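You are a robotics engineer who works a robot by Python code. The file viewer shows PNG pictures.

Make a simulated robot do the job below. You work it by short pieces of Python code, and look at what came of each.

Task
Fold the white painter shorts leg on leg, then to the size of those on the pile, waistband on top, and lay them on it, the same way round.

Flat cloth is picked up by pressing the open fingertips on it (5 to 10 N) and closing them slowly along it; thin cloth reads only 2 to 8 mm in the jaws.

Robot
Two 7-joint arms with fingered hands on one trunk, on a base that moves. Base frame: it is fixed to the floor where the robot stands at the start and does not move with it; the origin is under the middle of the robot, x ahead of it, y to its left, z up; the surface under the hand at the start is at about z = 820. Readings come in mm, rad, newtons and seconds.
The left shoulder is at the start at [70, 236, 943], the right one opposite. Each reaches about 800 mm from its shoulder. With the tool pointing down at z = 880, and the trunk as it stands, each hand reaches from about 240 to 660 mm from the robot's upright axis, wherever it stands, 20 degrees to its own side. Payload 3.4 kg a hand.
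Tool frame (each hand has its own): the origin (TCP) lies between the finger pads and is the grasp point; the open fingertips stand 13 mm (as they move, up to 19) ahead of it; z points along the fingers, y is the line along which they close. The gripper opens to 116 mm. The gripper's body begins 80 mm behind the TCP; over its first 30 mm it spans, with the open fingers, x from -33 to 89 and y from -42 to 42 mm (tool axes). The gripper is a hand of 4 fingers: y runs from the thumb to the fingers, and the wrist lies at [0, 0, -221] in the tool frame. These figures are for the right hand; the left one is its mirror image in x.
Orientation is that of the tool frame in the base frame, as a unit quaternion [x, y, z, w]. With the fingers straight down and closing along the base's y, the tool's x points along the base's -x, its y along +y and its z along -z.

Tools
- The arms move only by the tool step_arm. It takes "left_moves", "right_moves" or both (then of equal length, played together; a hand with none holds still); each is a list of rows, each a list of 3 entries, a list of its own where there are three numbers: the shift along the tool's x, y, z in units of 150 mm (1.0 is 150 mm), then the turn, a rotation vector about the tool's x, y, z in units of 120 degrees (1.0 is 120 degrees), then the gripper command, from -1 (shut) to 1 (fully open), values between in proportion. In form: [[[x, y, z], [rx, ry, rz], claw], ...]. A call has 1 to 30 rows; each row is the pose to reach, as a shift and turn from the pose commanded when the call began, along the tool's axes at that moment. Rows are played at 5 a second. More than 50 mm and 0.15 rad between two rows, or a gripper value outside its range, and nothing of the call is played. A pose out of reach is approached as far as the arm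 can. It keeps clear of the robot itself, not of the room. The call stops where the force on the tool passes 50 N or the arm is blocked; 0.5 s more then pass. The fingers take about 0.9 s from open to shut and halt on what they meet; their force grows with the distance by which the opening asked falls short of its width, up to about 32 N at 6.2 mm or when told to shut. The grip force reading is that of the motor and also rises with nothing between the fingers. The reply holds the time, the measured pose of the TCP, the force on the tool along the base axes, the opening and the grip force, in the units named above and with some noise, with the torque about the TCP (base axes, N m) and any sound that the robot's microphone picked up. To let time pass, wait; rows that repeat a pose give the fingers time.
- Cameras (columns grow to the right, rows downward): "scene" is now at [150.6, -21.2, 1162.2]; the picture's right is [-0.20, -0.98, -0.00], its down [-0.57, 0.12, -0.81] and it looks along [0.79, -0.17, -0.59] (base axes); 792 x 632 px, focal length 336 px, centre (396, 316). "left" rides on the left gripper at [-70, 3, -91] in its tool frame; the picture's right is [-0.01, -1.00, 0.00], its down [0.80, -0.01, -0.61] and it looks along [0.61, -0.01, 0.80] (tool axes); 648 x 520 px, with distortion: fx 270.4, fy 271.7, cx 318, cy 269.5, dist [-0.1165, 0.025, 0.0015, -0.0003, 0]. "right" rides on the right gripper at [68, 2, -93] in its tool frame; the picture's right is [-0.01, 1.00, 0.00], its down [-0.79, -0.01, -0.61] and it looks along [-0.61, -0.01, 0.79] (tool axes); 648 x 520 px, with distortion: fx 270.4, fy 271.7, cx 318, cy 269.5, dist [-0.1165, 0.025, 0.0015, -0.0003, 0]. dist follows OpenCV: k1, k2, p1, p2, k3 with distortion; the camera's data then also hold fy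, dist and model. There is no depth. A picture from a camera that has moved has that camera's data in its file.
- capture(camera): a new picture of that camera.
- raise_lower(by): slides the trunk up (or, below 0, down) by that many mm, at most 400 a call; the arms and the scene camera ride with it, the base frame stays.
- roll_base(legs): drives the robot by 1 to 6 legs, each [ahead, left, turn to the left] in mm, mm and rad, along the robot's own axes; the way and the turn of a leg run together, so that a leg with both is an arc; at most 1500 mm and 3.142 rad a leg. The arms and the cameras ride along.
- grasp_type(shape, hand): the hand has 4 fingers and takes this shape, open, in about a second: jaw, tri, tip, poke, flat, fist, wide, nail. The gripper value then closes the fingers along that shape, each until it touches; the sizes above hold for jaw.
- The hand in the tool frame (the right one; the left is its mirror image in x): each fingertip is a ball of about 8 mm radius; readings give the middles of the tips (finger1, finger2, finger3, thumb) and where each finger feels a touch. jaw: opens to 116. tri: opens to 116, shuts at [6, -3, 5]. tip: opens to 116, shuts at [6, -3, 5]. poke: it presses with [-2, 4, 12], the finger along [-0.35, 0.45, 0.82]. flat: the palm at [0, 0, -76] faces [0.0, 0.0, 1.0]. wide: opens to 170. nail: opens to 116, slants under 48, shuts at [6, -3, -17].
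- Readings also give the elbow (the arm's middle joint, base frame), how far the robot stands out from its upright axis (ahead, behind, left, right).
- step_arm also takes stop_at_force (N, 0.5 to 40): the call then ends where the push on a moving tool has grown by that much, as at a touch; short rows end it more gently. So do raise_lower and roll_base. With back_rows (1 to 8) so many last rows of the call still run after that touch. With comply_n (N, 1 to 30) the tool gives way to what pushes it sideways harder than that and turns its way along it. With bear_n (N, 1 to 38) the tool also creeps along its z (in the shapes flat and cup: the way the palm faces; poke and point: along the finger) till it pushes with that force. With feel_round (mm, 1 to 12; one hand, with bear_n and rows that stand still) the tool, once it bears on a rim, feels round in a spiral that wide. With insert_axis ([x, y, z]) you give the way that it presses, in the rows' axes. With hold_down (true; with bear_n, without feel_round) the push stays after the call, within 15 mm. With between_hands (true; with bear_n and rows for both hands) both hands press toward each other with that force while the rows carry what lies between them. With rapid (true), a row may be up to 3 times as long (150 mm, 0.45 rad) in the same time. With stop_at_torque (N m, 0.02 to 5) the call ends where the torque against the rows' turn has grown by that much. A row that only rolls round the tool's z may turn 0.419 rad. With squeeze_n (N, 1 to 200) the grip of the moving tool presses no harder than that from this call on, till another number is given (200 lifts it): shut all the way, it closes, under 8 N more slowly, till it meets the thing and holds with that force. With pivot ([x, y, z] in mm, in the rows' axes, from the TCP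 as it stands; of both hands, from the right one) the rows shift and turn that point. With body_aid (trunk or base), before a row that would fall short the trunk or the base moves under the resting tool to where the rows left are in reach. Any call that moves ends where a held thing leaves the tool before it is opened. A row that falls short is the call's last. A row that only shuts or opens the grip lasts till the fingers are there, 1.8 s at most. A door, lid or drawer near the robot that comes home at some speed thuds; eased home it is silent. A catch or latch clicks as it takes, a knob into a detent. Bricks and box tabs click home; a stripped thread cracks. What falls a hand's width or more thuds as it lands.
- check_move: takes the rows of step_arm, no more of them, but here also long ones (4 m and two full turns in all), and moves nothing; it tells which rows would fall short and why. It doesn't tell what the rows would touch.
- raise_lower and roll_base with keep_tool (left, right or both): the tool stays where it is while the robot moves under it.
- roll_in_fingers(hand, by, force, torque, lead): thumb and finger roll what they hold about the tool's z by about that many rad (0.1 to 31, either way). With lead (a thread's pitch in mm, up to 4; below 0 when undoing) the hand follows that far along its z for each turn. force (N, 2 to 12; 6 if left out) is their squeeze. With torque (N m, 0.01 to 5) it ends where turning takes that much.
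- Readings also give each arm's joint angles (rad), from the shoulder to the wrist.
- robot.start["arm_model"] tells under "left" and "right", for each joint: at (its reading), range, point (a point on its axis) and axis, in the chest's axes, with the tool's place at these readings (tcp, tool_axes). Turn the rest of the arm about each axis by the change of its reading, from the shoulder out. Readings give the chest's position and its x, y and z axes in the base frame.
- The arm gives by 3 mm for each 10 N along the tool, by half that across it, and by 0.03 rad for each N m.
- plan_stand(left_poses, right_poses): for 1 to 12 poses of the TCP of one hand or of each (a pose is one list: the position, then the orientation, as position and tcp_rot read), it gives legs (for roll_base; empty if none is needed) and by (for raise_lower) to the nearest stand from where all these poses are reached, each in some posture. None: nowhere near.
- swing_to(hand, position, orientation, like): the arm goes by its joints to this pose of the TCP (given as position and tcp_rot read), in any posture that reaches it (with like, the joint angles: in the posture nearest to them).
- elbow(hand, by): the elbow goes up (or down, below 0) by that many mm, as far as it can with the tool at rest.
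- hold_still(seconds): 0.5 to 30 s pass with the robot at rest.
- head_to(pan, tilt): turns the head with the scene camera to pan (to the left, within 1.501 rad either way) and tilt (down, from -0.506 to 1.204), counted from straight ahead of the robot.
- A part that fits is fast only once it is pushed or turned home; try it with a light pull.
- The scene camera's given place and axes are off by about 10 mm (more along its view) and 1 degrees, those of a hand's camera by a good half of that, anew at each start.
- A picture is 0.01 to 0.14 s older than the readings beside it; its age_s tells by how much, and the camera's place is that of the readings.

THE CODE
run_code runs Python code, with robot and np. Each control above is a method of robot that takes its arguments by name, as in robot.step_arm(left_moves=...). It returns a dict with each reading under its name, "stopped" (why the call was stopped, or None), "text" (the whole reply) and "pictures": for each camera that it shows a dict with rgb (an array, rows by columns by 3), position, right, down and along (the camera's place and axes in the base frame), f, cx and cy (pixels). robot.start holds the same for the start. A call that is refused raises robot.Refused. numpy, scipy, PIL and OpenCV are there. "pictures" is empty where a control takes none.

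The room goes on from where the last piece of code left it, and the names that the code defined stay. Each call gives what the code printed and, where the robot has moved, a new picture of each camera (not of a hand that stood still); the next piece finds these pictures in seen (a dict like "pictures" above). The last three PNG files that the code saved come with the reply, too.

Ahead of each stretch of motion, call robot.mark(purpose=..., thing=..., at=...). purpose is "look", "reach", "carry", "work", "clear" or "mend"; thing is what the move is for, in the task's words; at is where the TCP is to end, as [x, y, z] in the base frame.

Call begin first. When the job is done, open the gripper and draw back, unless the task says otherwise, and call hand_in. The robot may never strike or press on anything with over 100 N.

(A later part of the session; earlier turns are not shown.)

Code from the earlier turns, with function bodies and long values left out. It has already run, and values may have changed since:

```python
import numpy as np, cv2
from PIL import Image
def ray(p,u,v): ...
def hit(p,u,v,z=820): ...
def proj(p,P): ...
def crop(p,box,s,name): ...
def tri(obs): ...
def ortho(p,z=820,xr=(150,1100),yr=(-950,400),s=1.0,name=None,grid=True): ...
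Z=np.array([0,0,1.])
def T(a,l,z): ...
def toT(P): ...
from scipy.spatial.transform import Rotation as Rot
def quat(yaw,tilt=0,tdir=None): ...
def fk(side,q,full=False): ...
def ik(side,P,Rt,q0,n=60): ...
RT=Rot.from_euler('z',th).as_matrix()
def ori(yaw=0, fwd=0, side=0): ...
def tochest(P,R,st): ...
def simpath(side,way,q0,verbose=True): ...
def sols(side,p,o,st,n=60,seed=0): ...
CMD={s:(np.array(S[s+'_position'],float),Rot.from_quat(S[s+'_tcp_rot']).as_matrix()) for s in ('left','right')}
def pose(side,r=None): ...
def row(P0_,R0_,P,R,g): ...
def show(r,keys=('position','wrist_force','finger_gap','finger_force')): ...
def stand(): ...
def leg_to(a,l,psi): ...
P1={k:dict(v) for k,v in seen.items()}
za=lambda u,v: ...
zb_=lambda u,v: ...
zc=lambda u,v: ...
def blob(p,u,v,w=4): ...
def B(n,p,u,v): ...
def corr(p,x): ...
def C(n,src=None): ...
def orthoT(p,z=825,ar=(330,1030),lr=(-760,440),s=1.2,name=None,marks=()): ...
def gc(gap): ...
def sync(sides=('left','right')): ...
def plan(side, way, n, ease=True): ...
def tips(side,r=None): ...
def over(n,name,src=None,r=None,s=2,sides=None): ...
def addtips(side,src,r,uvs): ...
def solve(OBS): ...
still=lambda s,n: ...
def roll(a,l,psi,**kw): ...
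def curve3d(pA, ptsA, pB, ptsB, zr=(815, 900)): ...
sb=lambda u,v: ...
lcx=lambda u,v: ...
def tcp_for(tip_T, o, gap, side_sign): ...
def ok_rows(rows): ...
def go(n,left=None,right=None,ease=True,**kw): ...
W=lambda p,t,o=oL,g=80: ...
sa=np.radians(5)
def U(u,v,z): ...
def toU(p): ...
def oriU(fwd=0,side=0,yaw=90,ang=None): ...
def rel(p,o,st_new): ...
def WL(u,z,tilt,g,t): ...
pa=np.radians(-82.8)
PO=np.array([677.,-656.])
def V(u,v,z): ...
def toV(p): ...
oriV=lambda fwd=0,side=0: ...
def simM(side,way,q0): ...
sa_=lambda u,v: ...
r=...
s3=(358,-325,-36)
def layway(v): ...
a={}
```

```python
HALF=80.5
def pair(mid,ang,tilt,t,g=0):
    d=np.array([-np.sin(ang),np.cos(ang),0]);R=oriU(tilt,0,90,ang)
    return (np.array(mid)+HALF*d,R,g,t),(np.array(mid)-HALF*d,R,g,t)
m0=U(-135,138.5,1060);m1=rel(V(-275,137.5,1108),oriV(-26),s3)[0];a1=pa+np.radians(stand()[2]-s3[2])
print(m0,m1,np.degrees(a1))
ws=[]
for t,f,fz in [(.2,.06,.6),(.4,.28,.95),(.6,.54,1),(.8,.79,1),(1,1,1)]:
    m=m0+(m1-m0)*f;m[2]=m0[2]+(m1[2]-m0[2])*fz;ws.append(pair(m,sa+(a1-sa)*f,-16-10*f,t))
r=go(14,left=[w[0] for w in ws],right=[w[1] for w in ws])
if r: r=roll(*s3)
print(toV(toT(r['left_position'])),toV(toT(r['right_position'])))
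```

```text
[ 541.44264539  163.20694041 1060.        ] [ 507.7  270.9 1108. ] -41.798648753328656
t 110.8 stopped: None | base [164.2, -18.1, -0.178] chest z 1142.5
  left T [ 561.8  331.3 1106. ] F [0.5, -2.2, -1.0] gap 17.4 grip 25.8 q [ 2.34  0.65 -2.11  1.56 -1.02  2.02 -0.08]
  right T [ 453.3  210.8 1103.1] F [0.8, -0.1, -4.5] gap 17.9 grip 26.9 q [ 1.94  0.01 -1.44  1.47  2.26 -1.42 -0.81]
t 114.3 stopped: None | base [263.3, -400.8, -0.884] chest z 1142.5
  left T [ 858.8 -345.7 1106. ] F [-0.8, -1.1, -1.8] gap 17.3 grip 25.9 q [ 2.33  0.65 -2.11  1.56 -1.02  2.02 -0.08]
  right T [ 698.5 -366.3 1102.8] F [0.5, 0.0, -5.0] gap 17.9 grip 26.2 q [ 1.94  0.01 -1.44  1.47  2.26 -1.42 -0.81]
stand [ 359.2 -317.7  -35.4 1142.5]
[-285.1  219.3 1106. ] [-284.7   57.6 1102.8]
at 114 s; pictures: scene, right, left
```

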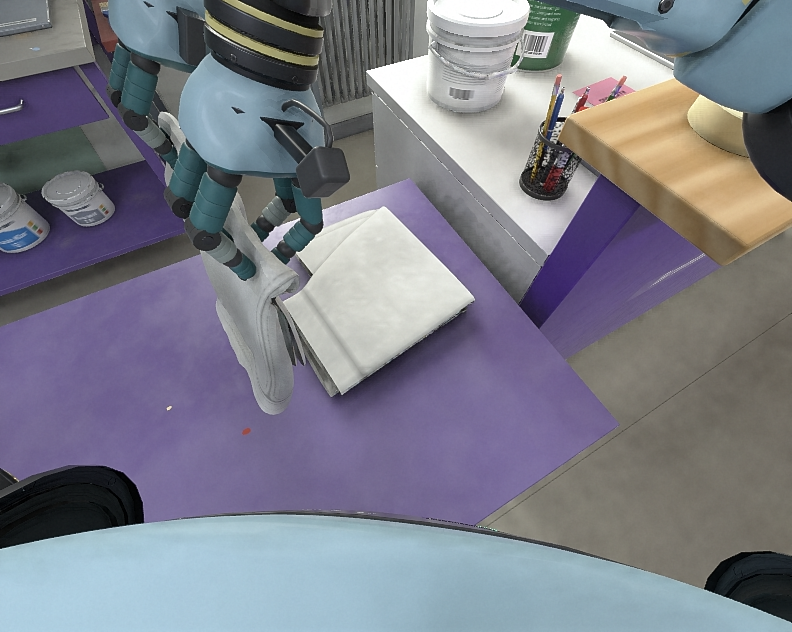

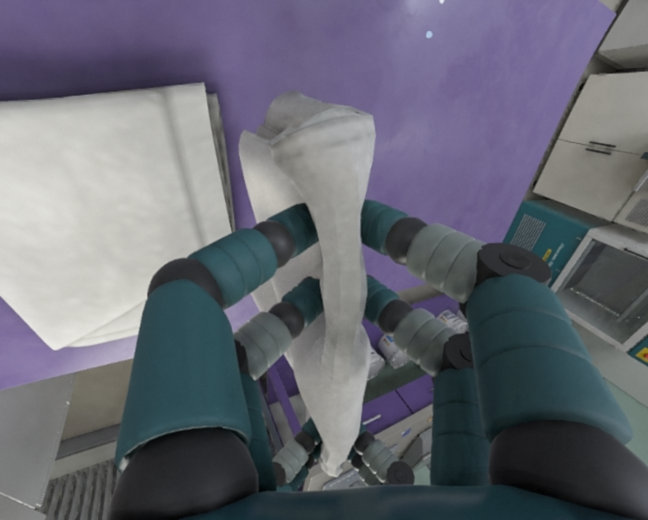

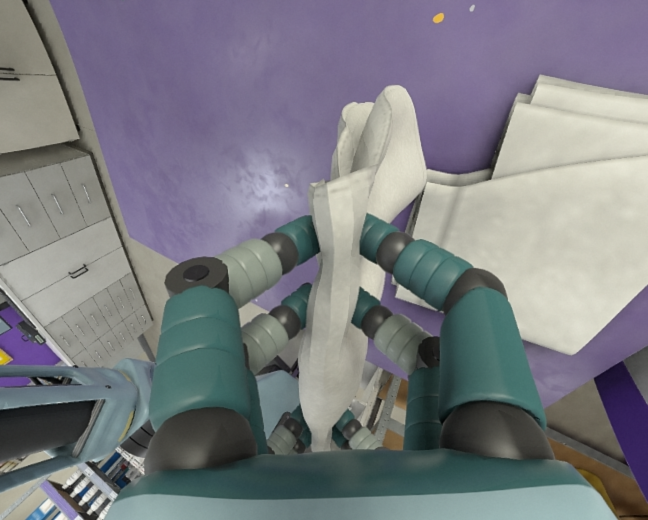

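```python
PK={k:dict(v) for k,v in seen.items()}
crop(seen['scene'],(190,170,500,430),4,'a.png')
print('pile band near',toV(toT(tri([(C('scene'),341,394),(C('right'),204,83)])[0])))
print('pile fold far',toV(toT(tri([(C('scene'),385,207),(C('right'),53,349)])[0])))
print('pile fold near',toV(toT(tri([(C('scene'),475,298),(C('left'),571,355)])[0])))
print('pile hem',toV(toT(tri([(C('scene'),298,255),(C('left'),517,100)])[0])))
print('band inner bottom',toV(toT(tri([(C('scene'),275,413),(C('right'),290,94)])[0])))
print('hem inner',toV(toT(tri([(C('scene'),304,366),(C('right'),245,131)])[0])))
print('wood corner',toT(tri([(C('scene'),726,257),(C('left',P1),553,413)])[0]), [toT(hit(C('scene'),726,252,z)) for z in (950,1000,1050)],[toT(hit(C('scene'),568,116,z)) for z in (950,1000,1050)])
print(toT(r['right_elbow']))
orthoT(C('scene'),846,ar=(560,1020),lr=(-760,-240),s=2,name='b.png')
```

```text
pile band near [-273.2   -7.   845.1]
pile fold far [ -6.1 260.3 853.8]
pile fold near [ -8.9  -1.9 852.2]
pile hem [-196.6  285.1  816.6]
band inner bottom [-355.3    9.   878.6]
hem inner [-296.1   35.   902.4]
wood corner [ 507.4 -758.7 1082. ] [array([ 522. , -959.3,  950. ]), array([ 515.5, -881.8, 1000. ]), array([ 509.1, -804.3, 1050. ])] [array([  890.8, -1001.7,   950. ]), array([ 834.9, -918.5, 1000. ]), array([ 778.9, -835.2, 1050. ])]
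[ 499.9 -676.6 1246. ]
at 114 s; pictures: a.png, b.png
```

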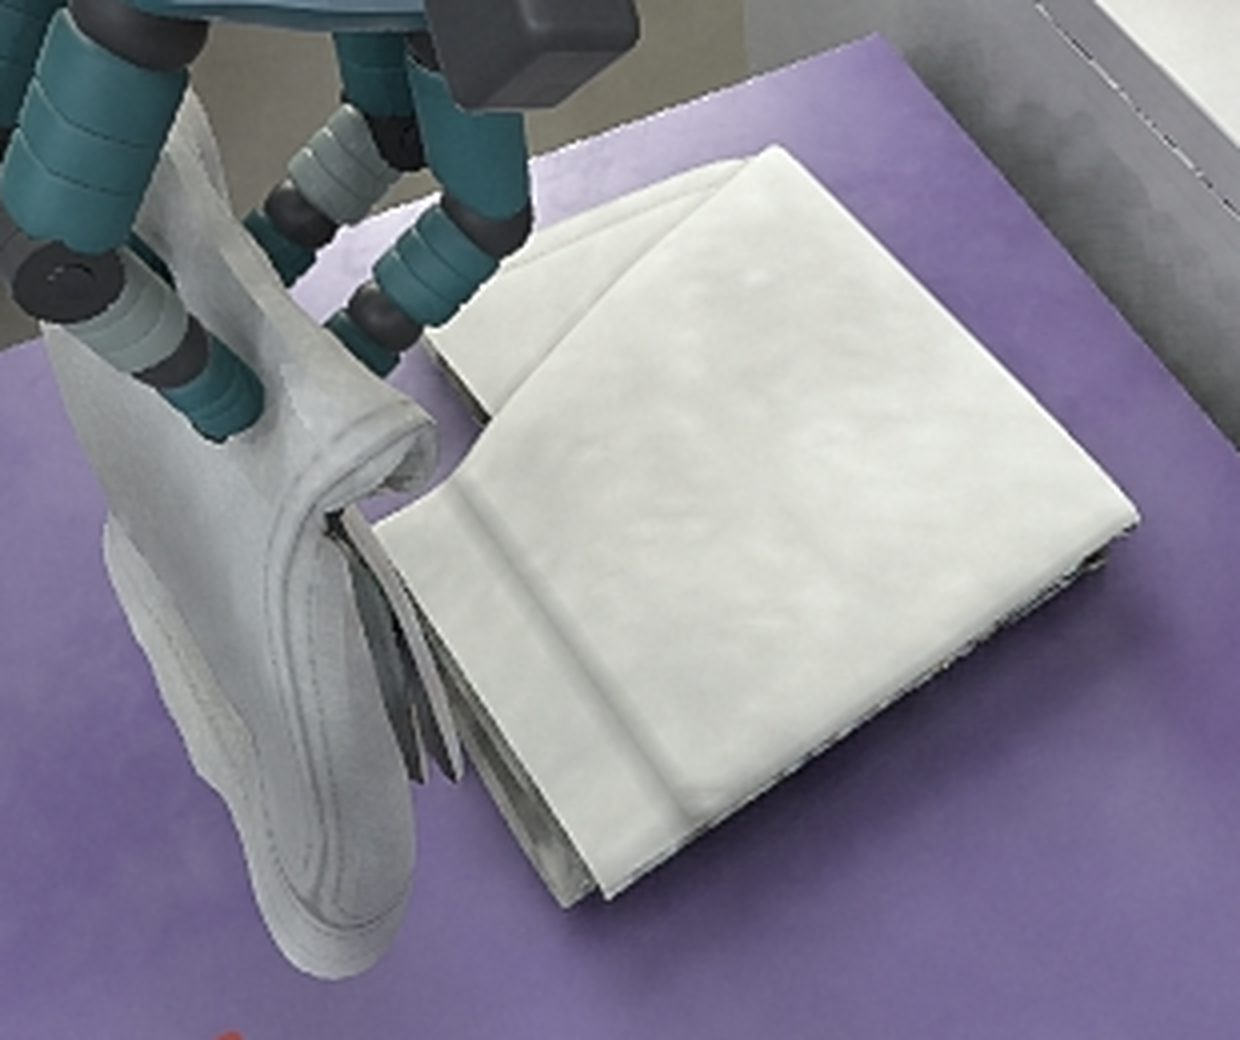

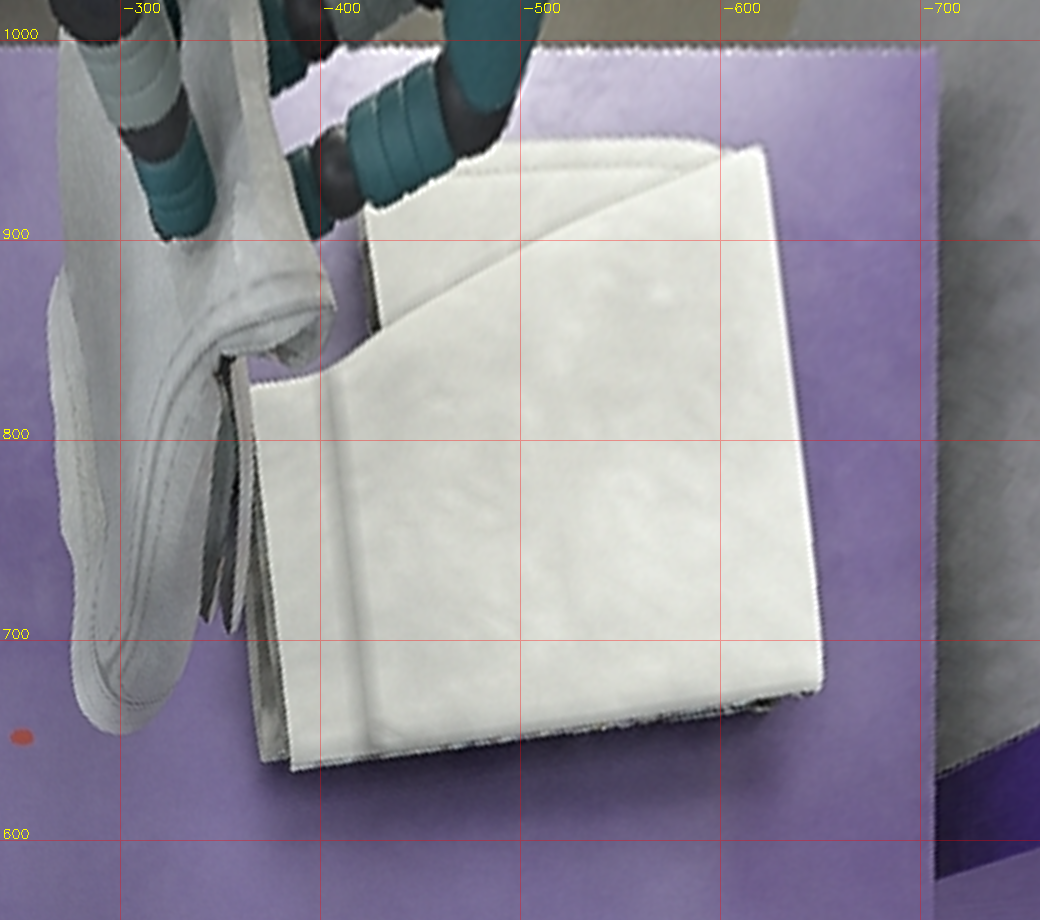

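```python
crop(P1['left'],(520,290,648,480),6,'a.png')
crop(seen['scene'],(500,0,792,380),3,'b.png')
for o in ([(C('scene'),727,252),(C('left',P1),552,412)],[(C('scene'),568,116),(C('left',P1),632,373)]):
    X,e=tri(o);print(toT(X),e)
# elbow circle of the right arm along the laying path
st=stand();Rb=Rot.from_euler('z',np.radians(st[2])).as_matrix();sh=Rb@np.array([70,-236,0])+[st[0],st[1],st[3]]
for p,R in layway(57)[2:]:
    w=p-(RT.T@R)[:,2]*221.4;d=np.linalg.norm(w-sh);n=(w-sh)/d;x=(d*d+275**2-305**2)/(2*d);rad=np.sqrt(275**2-x*x)
    up=Z-n*n[2];up/=np.linalg.norm(up);rt=np.cross(n,up)
    print(w.round(),[(sh+n*x+rad*(np.cos(t)*rt+np.sin(t)*up)).round() for t in np.radians([0,20,40,60])])
```

```text
[ 508.2 -764.9 1079.5] [array([ 0.4, -4.5]), array([-2. , -0.6])]
[ 713.1 -740.9 1093.5] [array([-3.7, 12.6]), array([7.9, 4.2])]
[ 723. -565. 1183.] [array([ 476., -742., 1161.]), array([ 470., -731., 1224.]), array([ 466., -699., 1280.]), array([ 464., -649., 1321.])]
[ 728. -608. 1127.] [array([ 462., -756., 1135.]), array([ 465., -745., 1197.]), array([ 471., -715., 1251.]), array([ 479., -667., 1292.])]
[ 732. -640. 1087.] [array([ 454., -761., 1117.]), array([ 463., -752., 1176.]), array([ 475., -724., 1227.]), array([ 488., -680., 1266.])]
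[ 727. -599. 1088.] [array([ 465., -752., 1118.]), array([ 474., -742., 1179.]), array([ 483., -711., 1233.]), array([ 493., -664., 1273.])]
at 114 s; pictures: a.png, b.png
```

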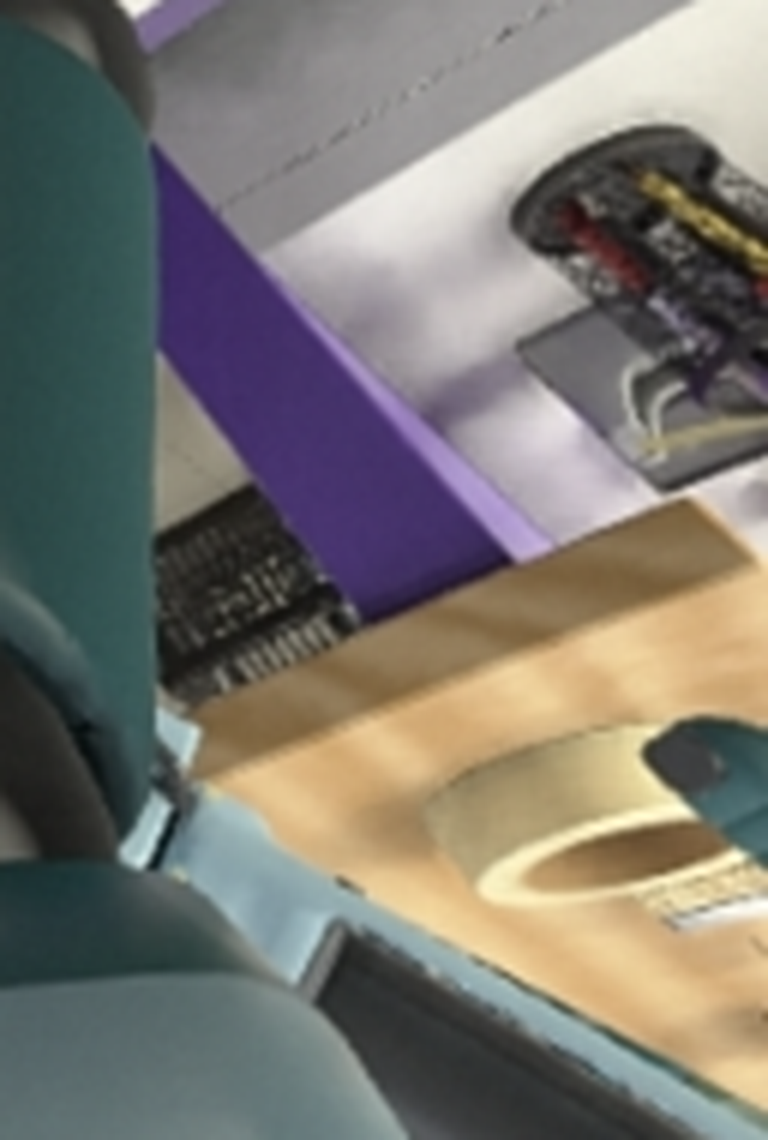

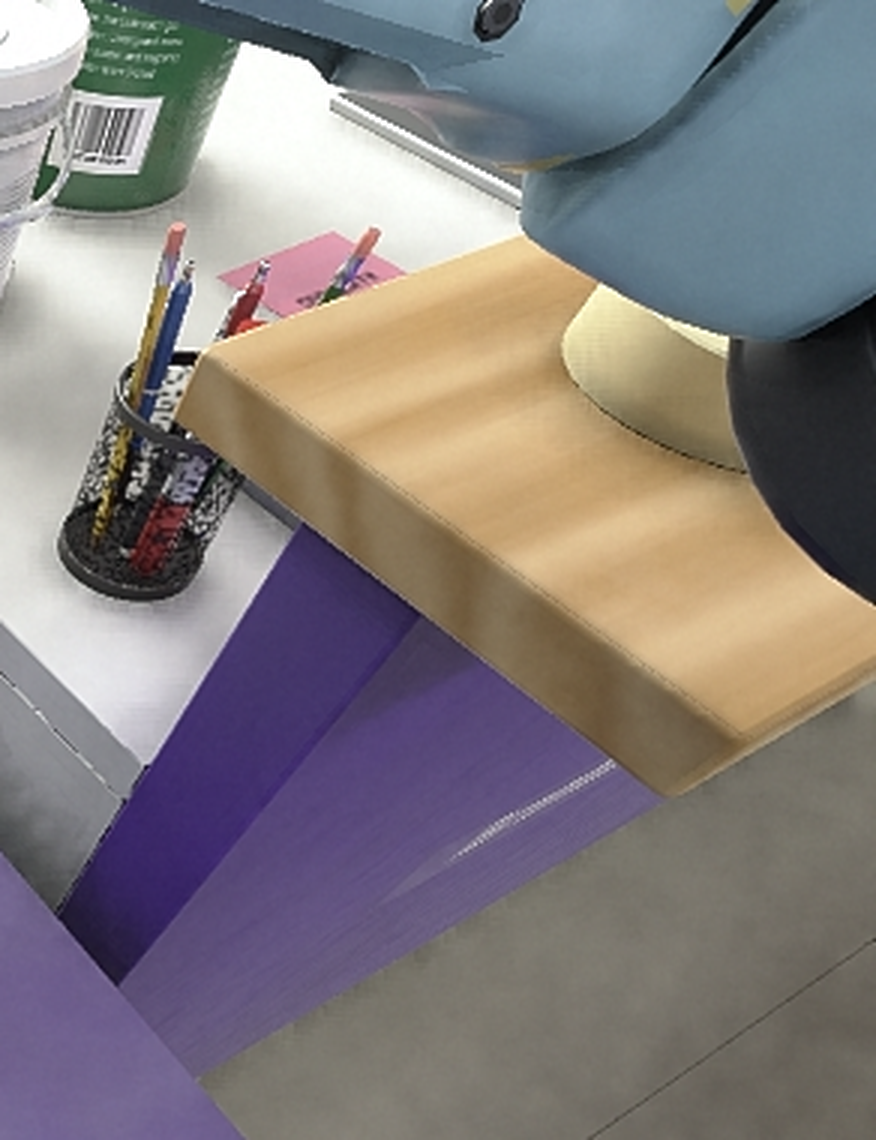

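```python
for o in ([(C('scene'),559,139),(C('left',P1),635.5,372.5)],[(C('scene'),568,116),(C('left',P1),646,384)]):
    X,e=tri(o);print(toT(X),e)
VM=129
ws=[pair(V(u,v,z),pa,tl,t) for u,v,z,tl,t in [(-260,133,1080,-25,.2),(-232,VM,1048,-23,.42),(-190,VM,1012,-21,.72),(-160,VM,984,-19,1)]]
r=go(10,left=[w[0] for w in ws],right=[w[1] for w in ws])
print(toT(r['right_elbow']),toV(toT(r['left_position'])),toV(toT(r['right_position'])))
```

```text
[ 713.4 -739.8 1082.1] [array([ 0.2, -1. ]), array([-0.7, -0.3])]
[ 711.3 -734.8 1110. ] [array([-0.1,  0.3]), array([0.2, 0.1])]
t 121.2 stopped: None | base [263.3, -400.8, -0.884] chest z 1142.9
  left T [ 864.7 -471.1  984.1] F [-0.7, -0.8, -1.5] gap 17.3 grip 26.2 q [ 2.02  0.35 -2.1   1.3  -1.08  1.69 -0.04]
  right T [ 704.7 -491.6  983.9] F [0.3, 0.2, -3.8] gap 17.9 grip 25.9 q [ 1.78  0.28 -1.64  1.65  2.04 -1.36 -0.99]
[ 466.3 -743.8 1196. ] [-159.9  209.4  984.1] [-159.6   48.1  983.9]
at 121 s; pictures: scene, right, left
```

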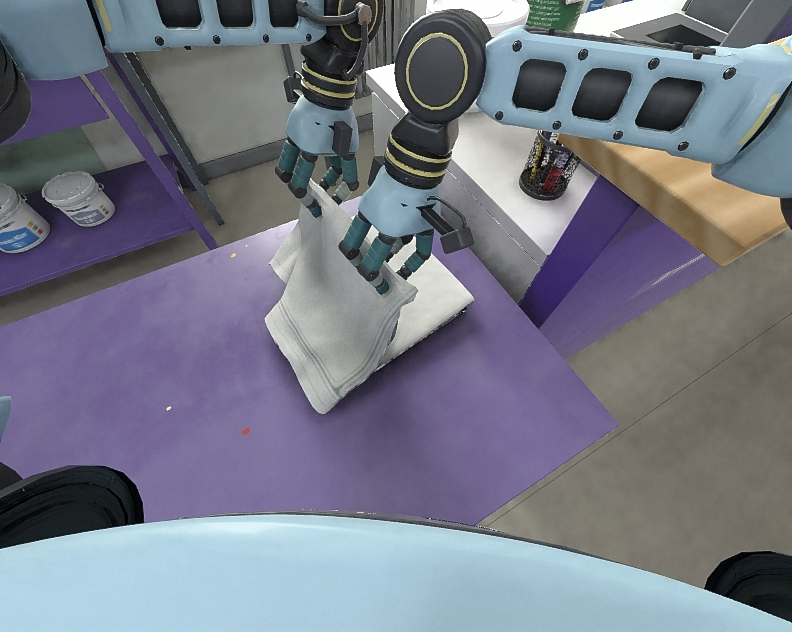

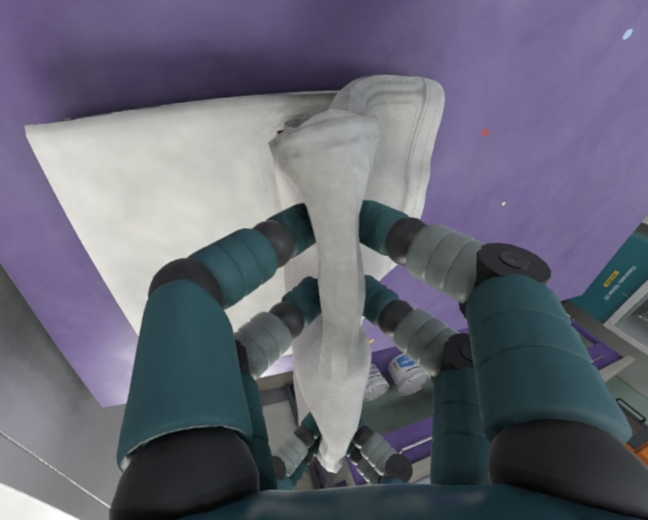

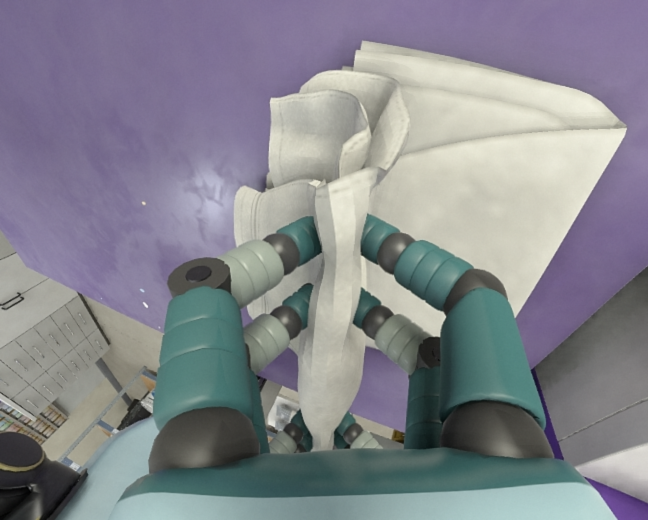

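```python
PL={k:dict(v) for k,v in seen.items()}
crop(seen['scene'],(240,170,500,430),4,'a.png')
crop(seen['left'],(210,30,450,300),4,'b.png')
def toTab(Pc,st=None):
    st=st or stand();return Rot.from_euler('z',np.radians(st[2])).as_matrix()@Pc+[st[0],st[1],st[3]]
def cdist(p):
    lo=np.array([480,-1500,0]);hi=np.array([713,-735,1110]);return np.linalg.norm(np.maximum(0,np.maximum(lo-p,p-hi)))
def swivel(side,q,dz):
    P,R,pts,axs=fk(side,q,True);z1=pts[3][2]+dz
    for i in range(300):
        p,Rr,pts,axs=fk(side,q,True)
        if pts[3][2]>=z1:break
        J=np.vstack([np.cross(axs,p-pts).T/300,axs.T]);nv=np.linalg.svd(J)[2][-1]
        if fk(side,q+1e-3*nv,True)[2][3][2]<pts[3][2]:nv=-nv
        q=ik(side,P,R,q+0.02*nv)[0]
    return q
def simclear(q,way):
    P,R=fk('right',q)
    for p,Rm in way:
        P1_,R1=tochest(T(*p),Rm,stand());rv=Rot.from_matrix(R1@R.T).as_rotvec()
        for s in np.linspace(0,1,8)[1:]: q,e,er,pts=ik('right',P+(P1_-P)*s,Rot.from_rotvec(rv*s).as_matrix()@R,q)
        P,R=P1_,R1;el,wr=toTab(pts[3]),toTab(pts[5])
        print('  err',round(e),'elbow',el.round(),'clear elbow',round(cdist(el)),'forearm',round(min(cdist(el+(wr-el)*s) for s in np.linspace(0,1,15))),q.round(2))
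rest=[(V(-100,48,925),oriV(-13)),(V(-45,48,870),oriV(-5)),(V(0,48,872),oriV(12)),(V(25,48,900),oriV(20))]
for dz in (0,70,110):
    q=swivel('right',np.array(r['right_joint angles']),dz);print(dz,q.round(2));simclear(q,rest)
```

```text
0 [ 1.78  0.28 -1.64  1.65  2.04 -1.36 -0.99]
  err 0 elbow [ 458. -754. 1177.] clear elbow 71 forearm 61 [ 1.71  0.33 -1.75  1.6   1.91 -1.33 -1.11]
  err 0 elbow [ 457. -757. 1163.] clear elbow 58 forearm 36 [ 1.67  0.34 -1.86  1.55  1.76 -1.28 -1.16]
  err 0 elbow [ 466. -745. 1185.] clear elbow 76 forearm 56 [ 1.76  0.28 -1.97  1.58  1.58 -1.33 -1.04]
  err 0 elbow [ 466. -740. 1205.] clear elbow 96 forearm 75 [ 1.84  0.27 -2.    1.59  1.53 -1.4  -1.01]
70 [ 2.08  0.21 -1.97  1.65  2.38 -1.14 -1.17]
  err 0 elbow [ 461. -726. 1246.] clear elbow 138 forearm 110 [ 2.01  0.23 -2.1   1.6   2.26 -1.09 -1.25]
  err 0 elbow [ 470. -725. 1230.] clear elbow 121 forearm 78 [ 1.96  0.2  -2.23  1.55  2.12 -1.02 -1.27]
  err 0 elbow [ 481. -697. 1255.] clear elbow 150 forearm 104 [ 2.06  0.08 -2.35  1.58  1.96 -1.02 -1.1 ]
  err 0 elbow [ 478. -684. 1275.] clear elbow 173 forearm 120 [ 2.14  0.05 -2.38  1.59  1.91 -1.07 -1.06]
110 [ 2.27  0.11 -2.18  1.65  2.66 -1.03 -1.34]
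  err 0 elbow [ 466. -691. 1285.] clear elbow 181 forearm 130 [ 2.18  0.1  -2.31  1.6   2.55 -0.96 -1.42]
  err 0 elbow [ 481. -688. 1266.] clear elbow 163 forearm 97 [ 2.11  0.05 -2.45  1.55  2.43 -0.87 -1.43]
  err 0 elbow [ 489. -658. 1282.] clear elbow 188 forearm 120 [ 2.19 -0.06 -2.53  1.58  2.21 -0.86 -1.21]
  err 0 elbow [ 483. -649. 1296.] clear elbow 205 forearm 130 [ 2.25 -0.08 -2.53  1.59  2.12 -0.93 -1.14]
at 121 s; pictures: a.png, b.png
```

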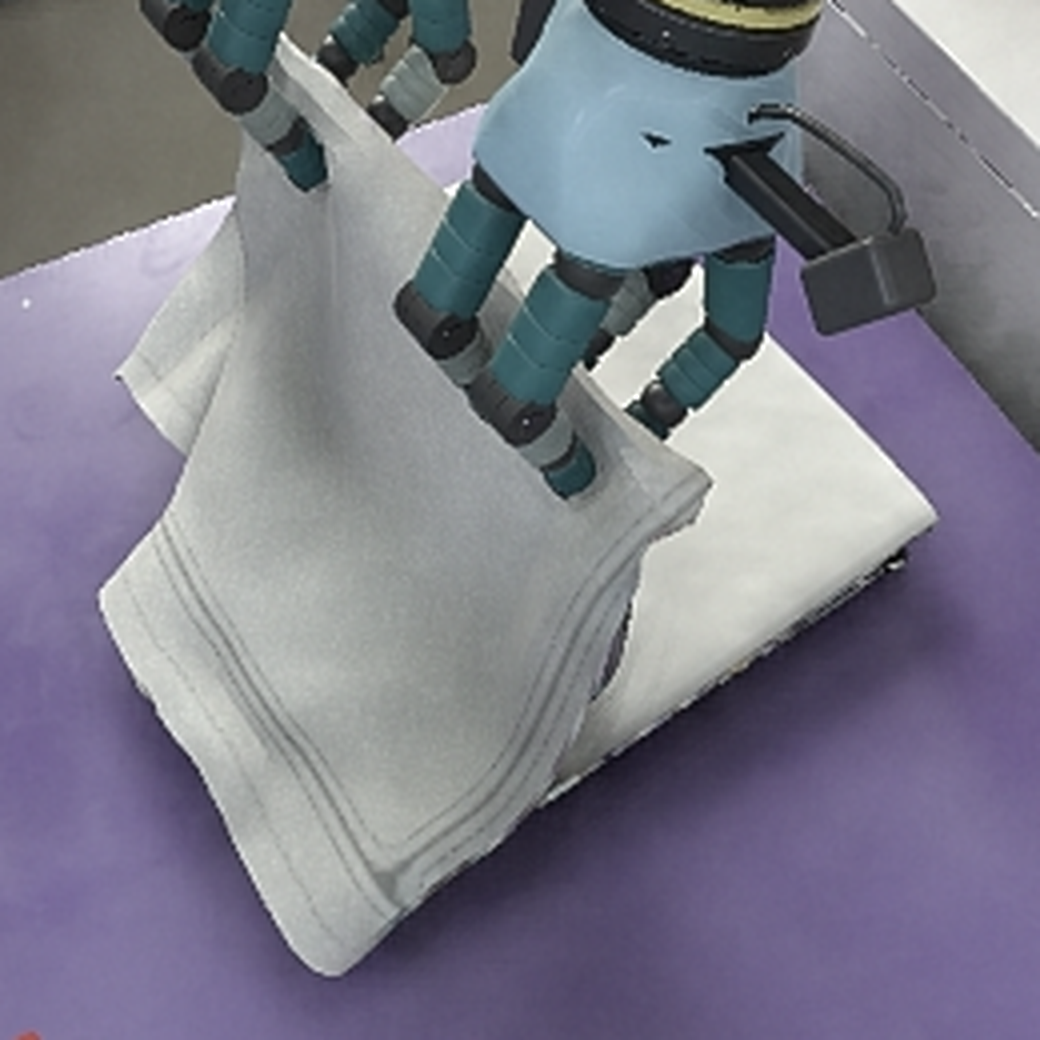

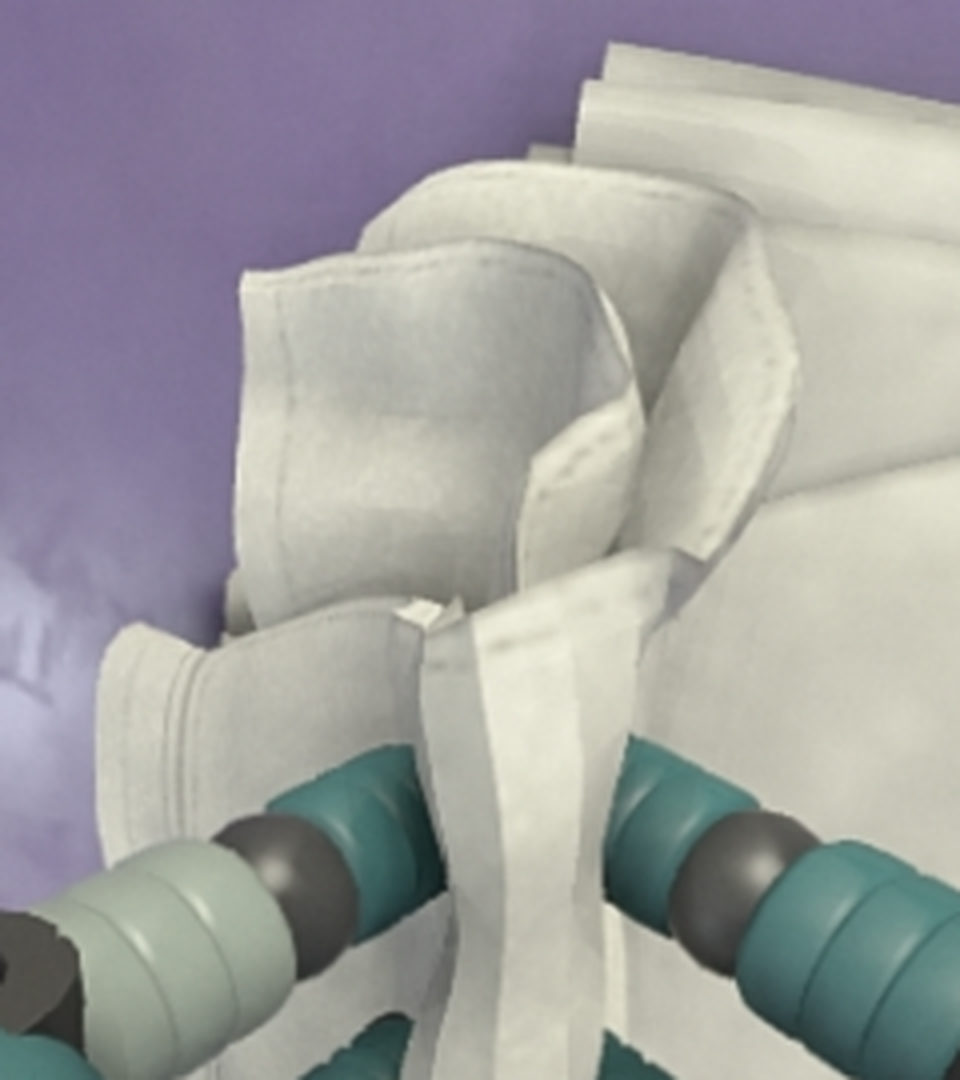

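```python
r=show(robot.elbow(hand='right',by=90));print(toT(r['right_elbow']))
if r['right_elbow'][2]>1265:
    ws=[pair(V(u,v,z),pa,tl,t) for u,v,z,tl,t in [(-120,VM+2,950,-15,.35),(-78,VM+3,912,-10,.72),(-48,VM+3,880,-6,1)]]
    r=go(10,left=[w[0] for w in ws],right=[w[1] for w in ws])
    print(toT(r['right_elbow']),toV(toT(r['left_position'])),toV(toT(r['right_position'])))
```

```text
t 122.5 stopped: None | base [263.3, -400.8, -0.884] chest z 1143.3
  left T [ 865.4 -470.9  983.5] F [-0.5, -0.9, -0.8] gap 17.3 grip 25.9 q [ 2.01  0.35 -2.1   1.3  -1.08  1.69 -0.05]
  right T [ 704.9 -491.8  983.9] F [-0.2, 0.0, -4.3] gap 17.9 grip 25.4 q [ 2.16  0.17 -2.06  1.65  2.49 -1.09 -1.24]
[ 456.8 -704.9 1285. ]
t 125.3 stopped: None | base [263.3, -400.8, -0.882] chest z 1142.0
  left T [ 882.4 -581.3  880.6] F [-0.6, 1.0, 0.6] gap 16.6 grip 26.0 q [ 1.71  0.08 -2.07  0.84 -1.15  1.42 -0.15]
  right T [ 721.3 -602.   880.6] F [-0.6, 2.6, -2.1] gap 17.9 grip 26.2 q [ 1.98  0.21 -2.21  1.56  2.14 -1.04 -1.26]
[ 467.9 -726.7 1235. ] [-48.4 213.1 880.6] [-48.   50.7 880.6]
at 125 s; pictures: scene, right, left
```

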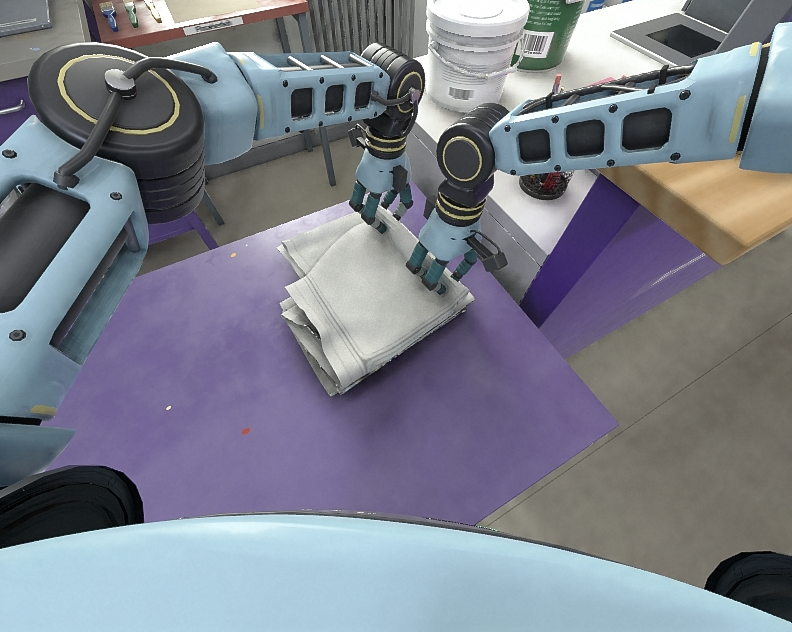

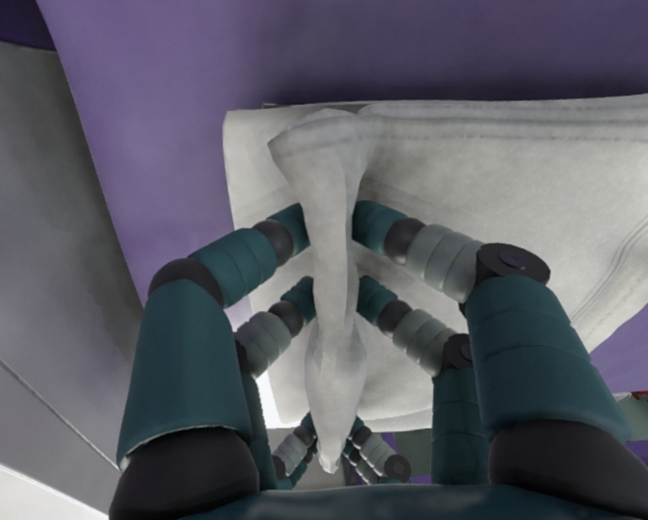

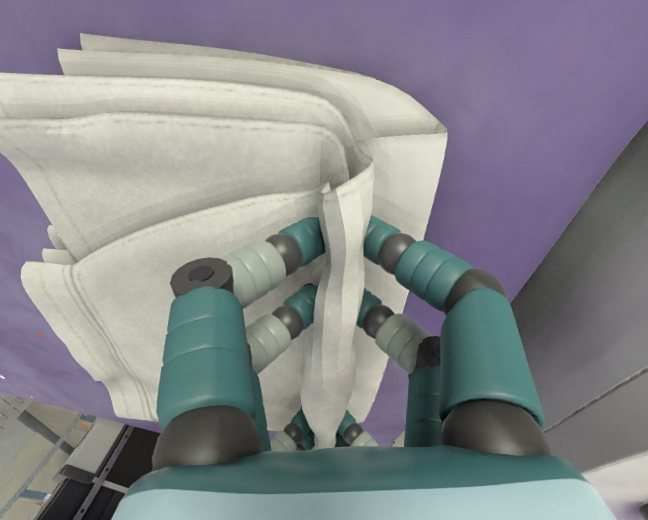

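```python
PM={k:dict(v) for k,v in seen.items()}
crop(seen['scene'],(260,190,490,410),5,'a.png')
def orthoV(p,z,name,s=2.5,ur=(-330,60),vr=(-60,370)):
    Rv=RT@Rot.from_euler('z',pa+np.pi/2).as_matrix();o=T(*PO,0)   # x=v, y=-u
    q=dict(p);q['position']=Rv.T@(np.array(p['position'])-o)
    for k in ('right','down','along'):q[k]=Rv.T@np.array(p[k])
    im=ortho(q,z,vr,(-ur[1],-ur[0]),s)
    pts=[(-273,-7),(-6,-2),(-6,262),(-210,196),(-208,283),(-269,186)]
    for u,v in [(-273,-6),(-5,-2),(-3,265),(-270,186),(-202,284)]: cv2.circle(im,(int((u-ur[0])*s),int((vr[1]-v)*s)),5,(0,150,0),2)
    Image.fromarray(im).save(name)
orthoV(C('scene'),858,'b.png');orthoV(C('left'),850,'c.png')
```

```text
at 125 s; pictures: a.png, b.png, c.png
```

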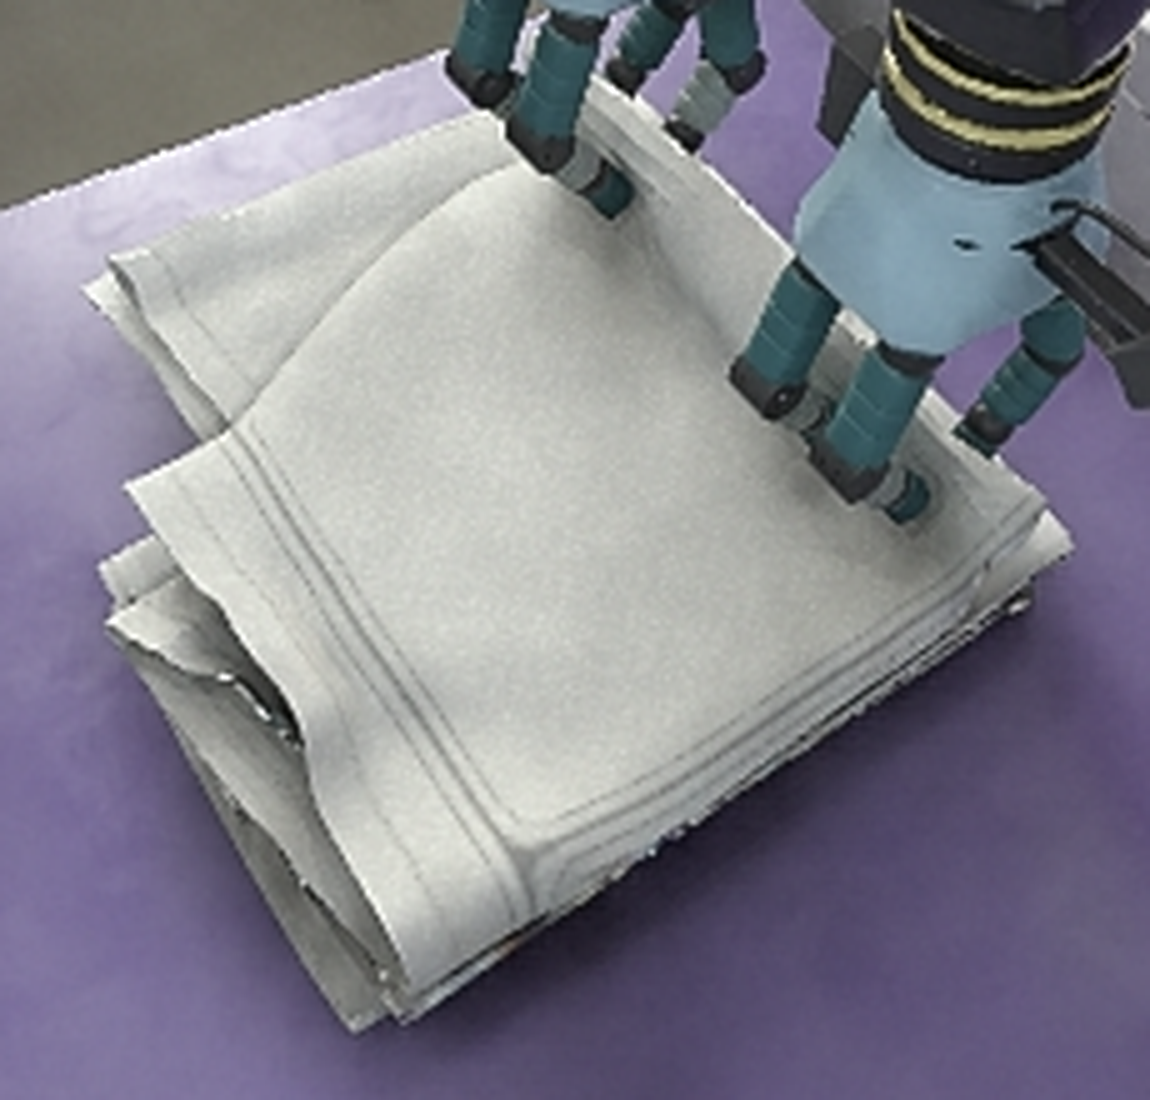

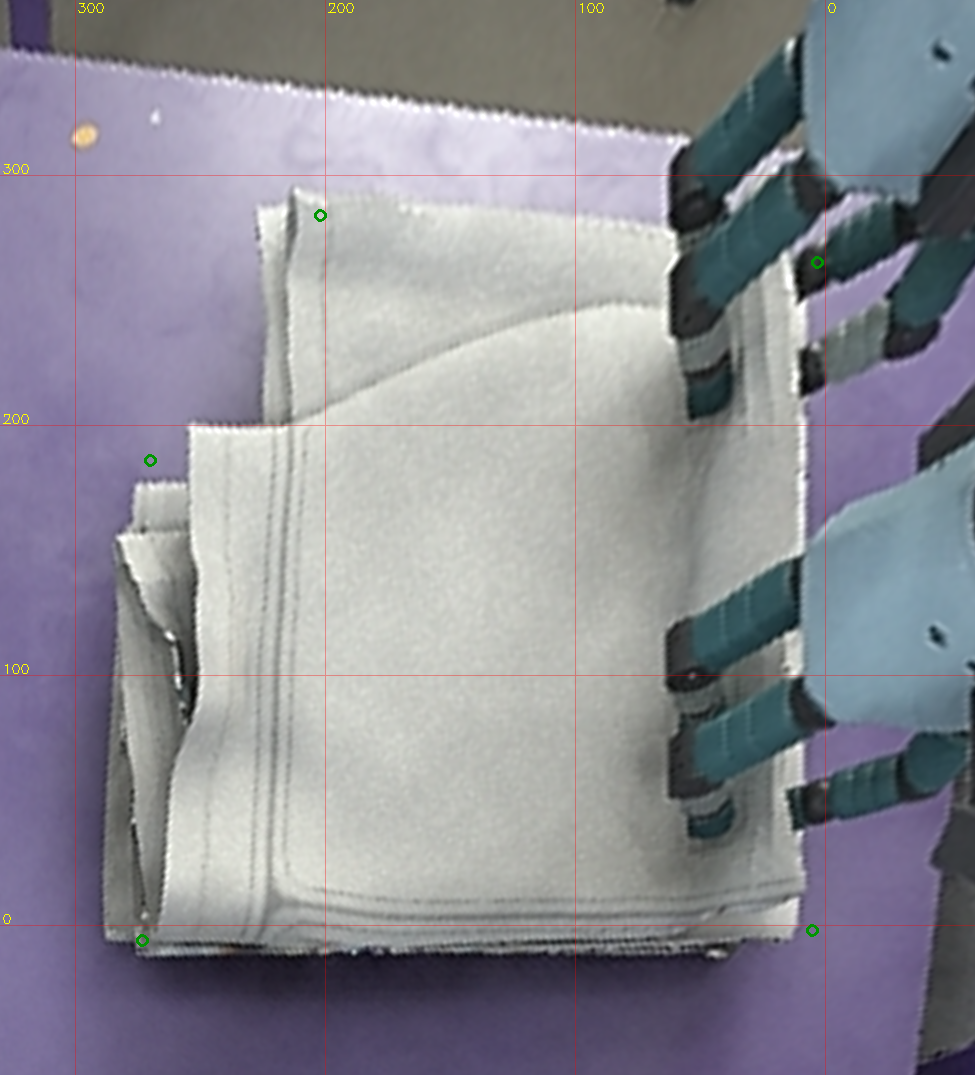

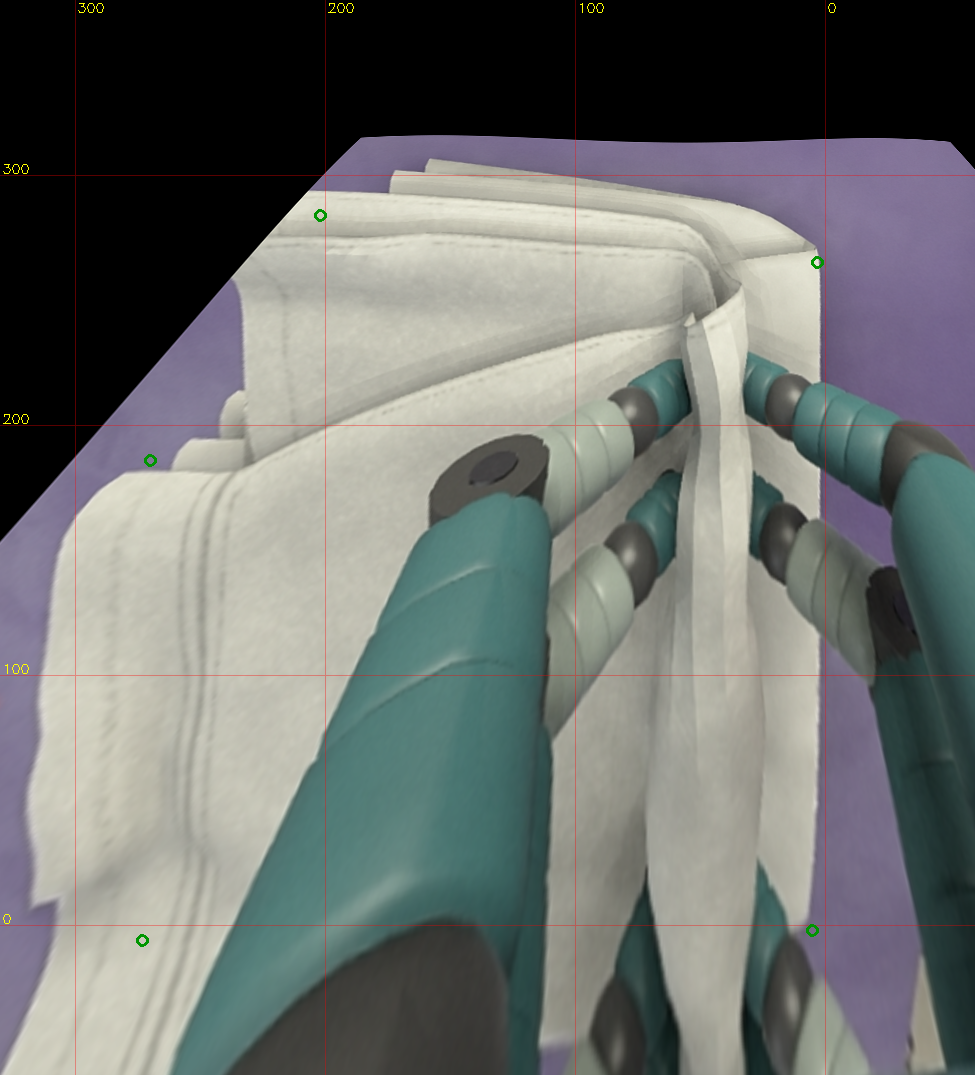

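```python
robot.mark(purpose='clear',thing='folded white painter shorts on the pile',at=list(T(*V(-20,132,960))))
ws=[pair(V(u,VM+3,z),pa,tl,t,g) for u,z,tl,t,g in [(-36,882,0,.5,24),(-22,890,9,1,50)]]
r=go(6,left=[w[0] for w in ws],right=[w[1] for w in ws],ease=False,hold=1)
print(toT(r['right_elbow']),[toV(t) for t in tips('left')],[toV(t) for t in tips('right')])
```

```text
t 127.1 stopped: None | base [263.3, -400.8, -0.884] chest z 1142.2
  left T [ 886.2 -607.7  889.9] F [0.0, -0.2, -0.7] gap 49.9 grip 0.0 q [ 1.76  0.25 -2.03  1.1  -1.2   1.15 -0.06]
  right T [ 725.3 -628.4  890.1] F [-1.5, 1.8, -2.3] gap 49.4 grip 0.0 q [ 2.04  0.14 -2.22  1.61  1.93 -1.11 -1.08]
[ 473.9 -710.6 1250. ] [array([-53.1, 232.3, 879.7]), array([-53.7, 195. , 879.7]), array([ 11.5, 194.5, 890.5]), array([ 11.4, 232.2, 889.5])] [array([-53.1,  32.4, 880.5]), array([-53.9,  70.1, 880.5]), array([ 11.8,  70.3, 890.1]), array([ 12.1,  32. , 889.7])]
at 127 s; pictures: scene, right, left
```

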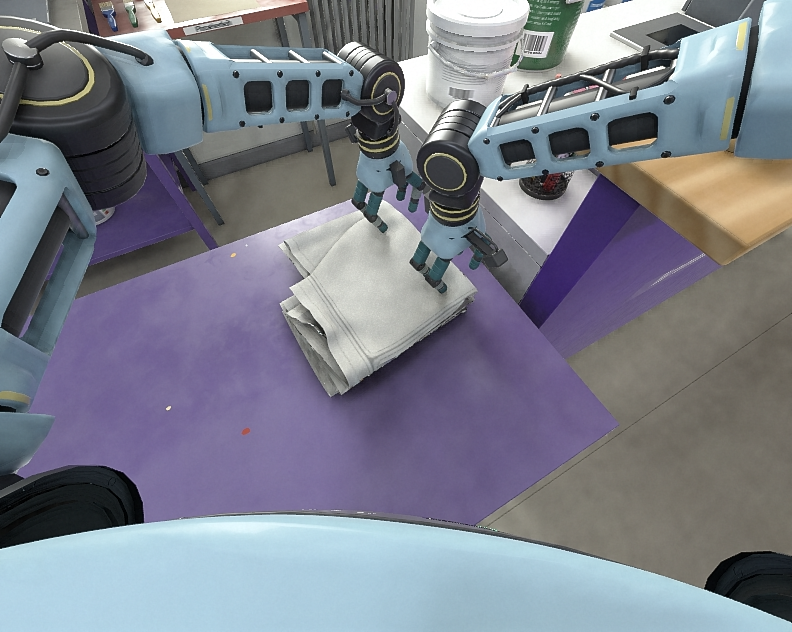

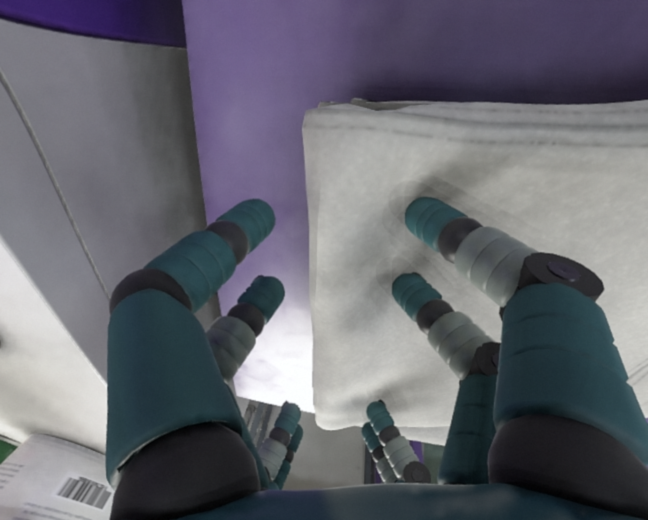

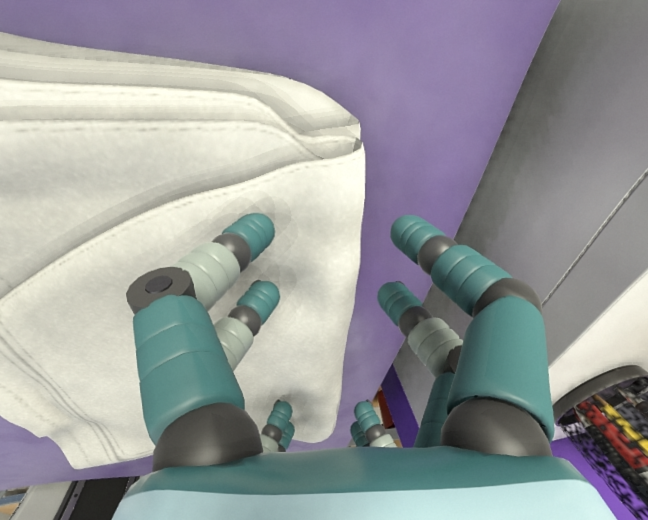

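```python
r=go(10,left=[(V(-40,216,935),oriV(6),70,.35),(V(-130,235,985),oriV(3),100,.75),(V(-200,245,1000),oriV(0),116,1)],
 right=[(V(-40,48,935),oriV(6),70,.35),(V(-120,25,985),oriV(3),100,.75),(V(-180,5,1000),oriV(0),116,1)])
print(toT(r['right_elbow']))
```

```text
t 129.6 stopped: None | base [263.3, -400.8, -0.884] chest z 1143.4
  left T [ 895.7 -426.9  999.6] F [0.1, 0.2, -0.5] gap 115.8 grip 0.0 q [ 2.14  0.77 -2.08  1.64 -1.18  1.45 -0.07]
  right T [ 659.4 -476.9 1000.3] F [-0.9, 0.5, -2.9] gap 116.0 grip 0.0 q [ 2.26  0.13 -1.9   1.86  2.2  -1.22 -0.82]
[ 451.  -683.7 1311. ]
at 130 s; pictures: scene, right, left
```

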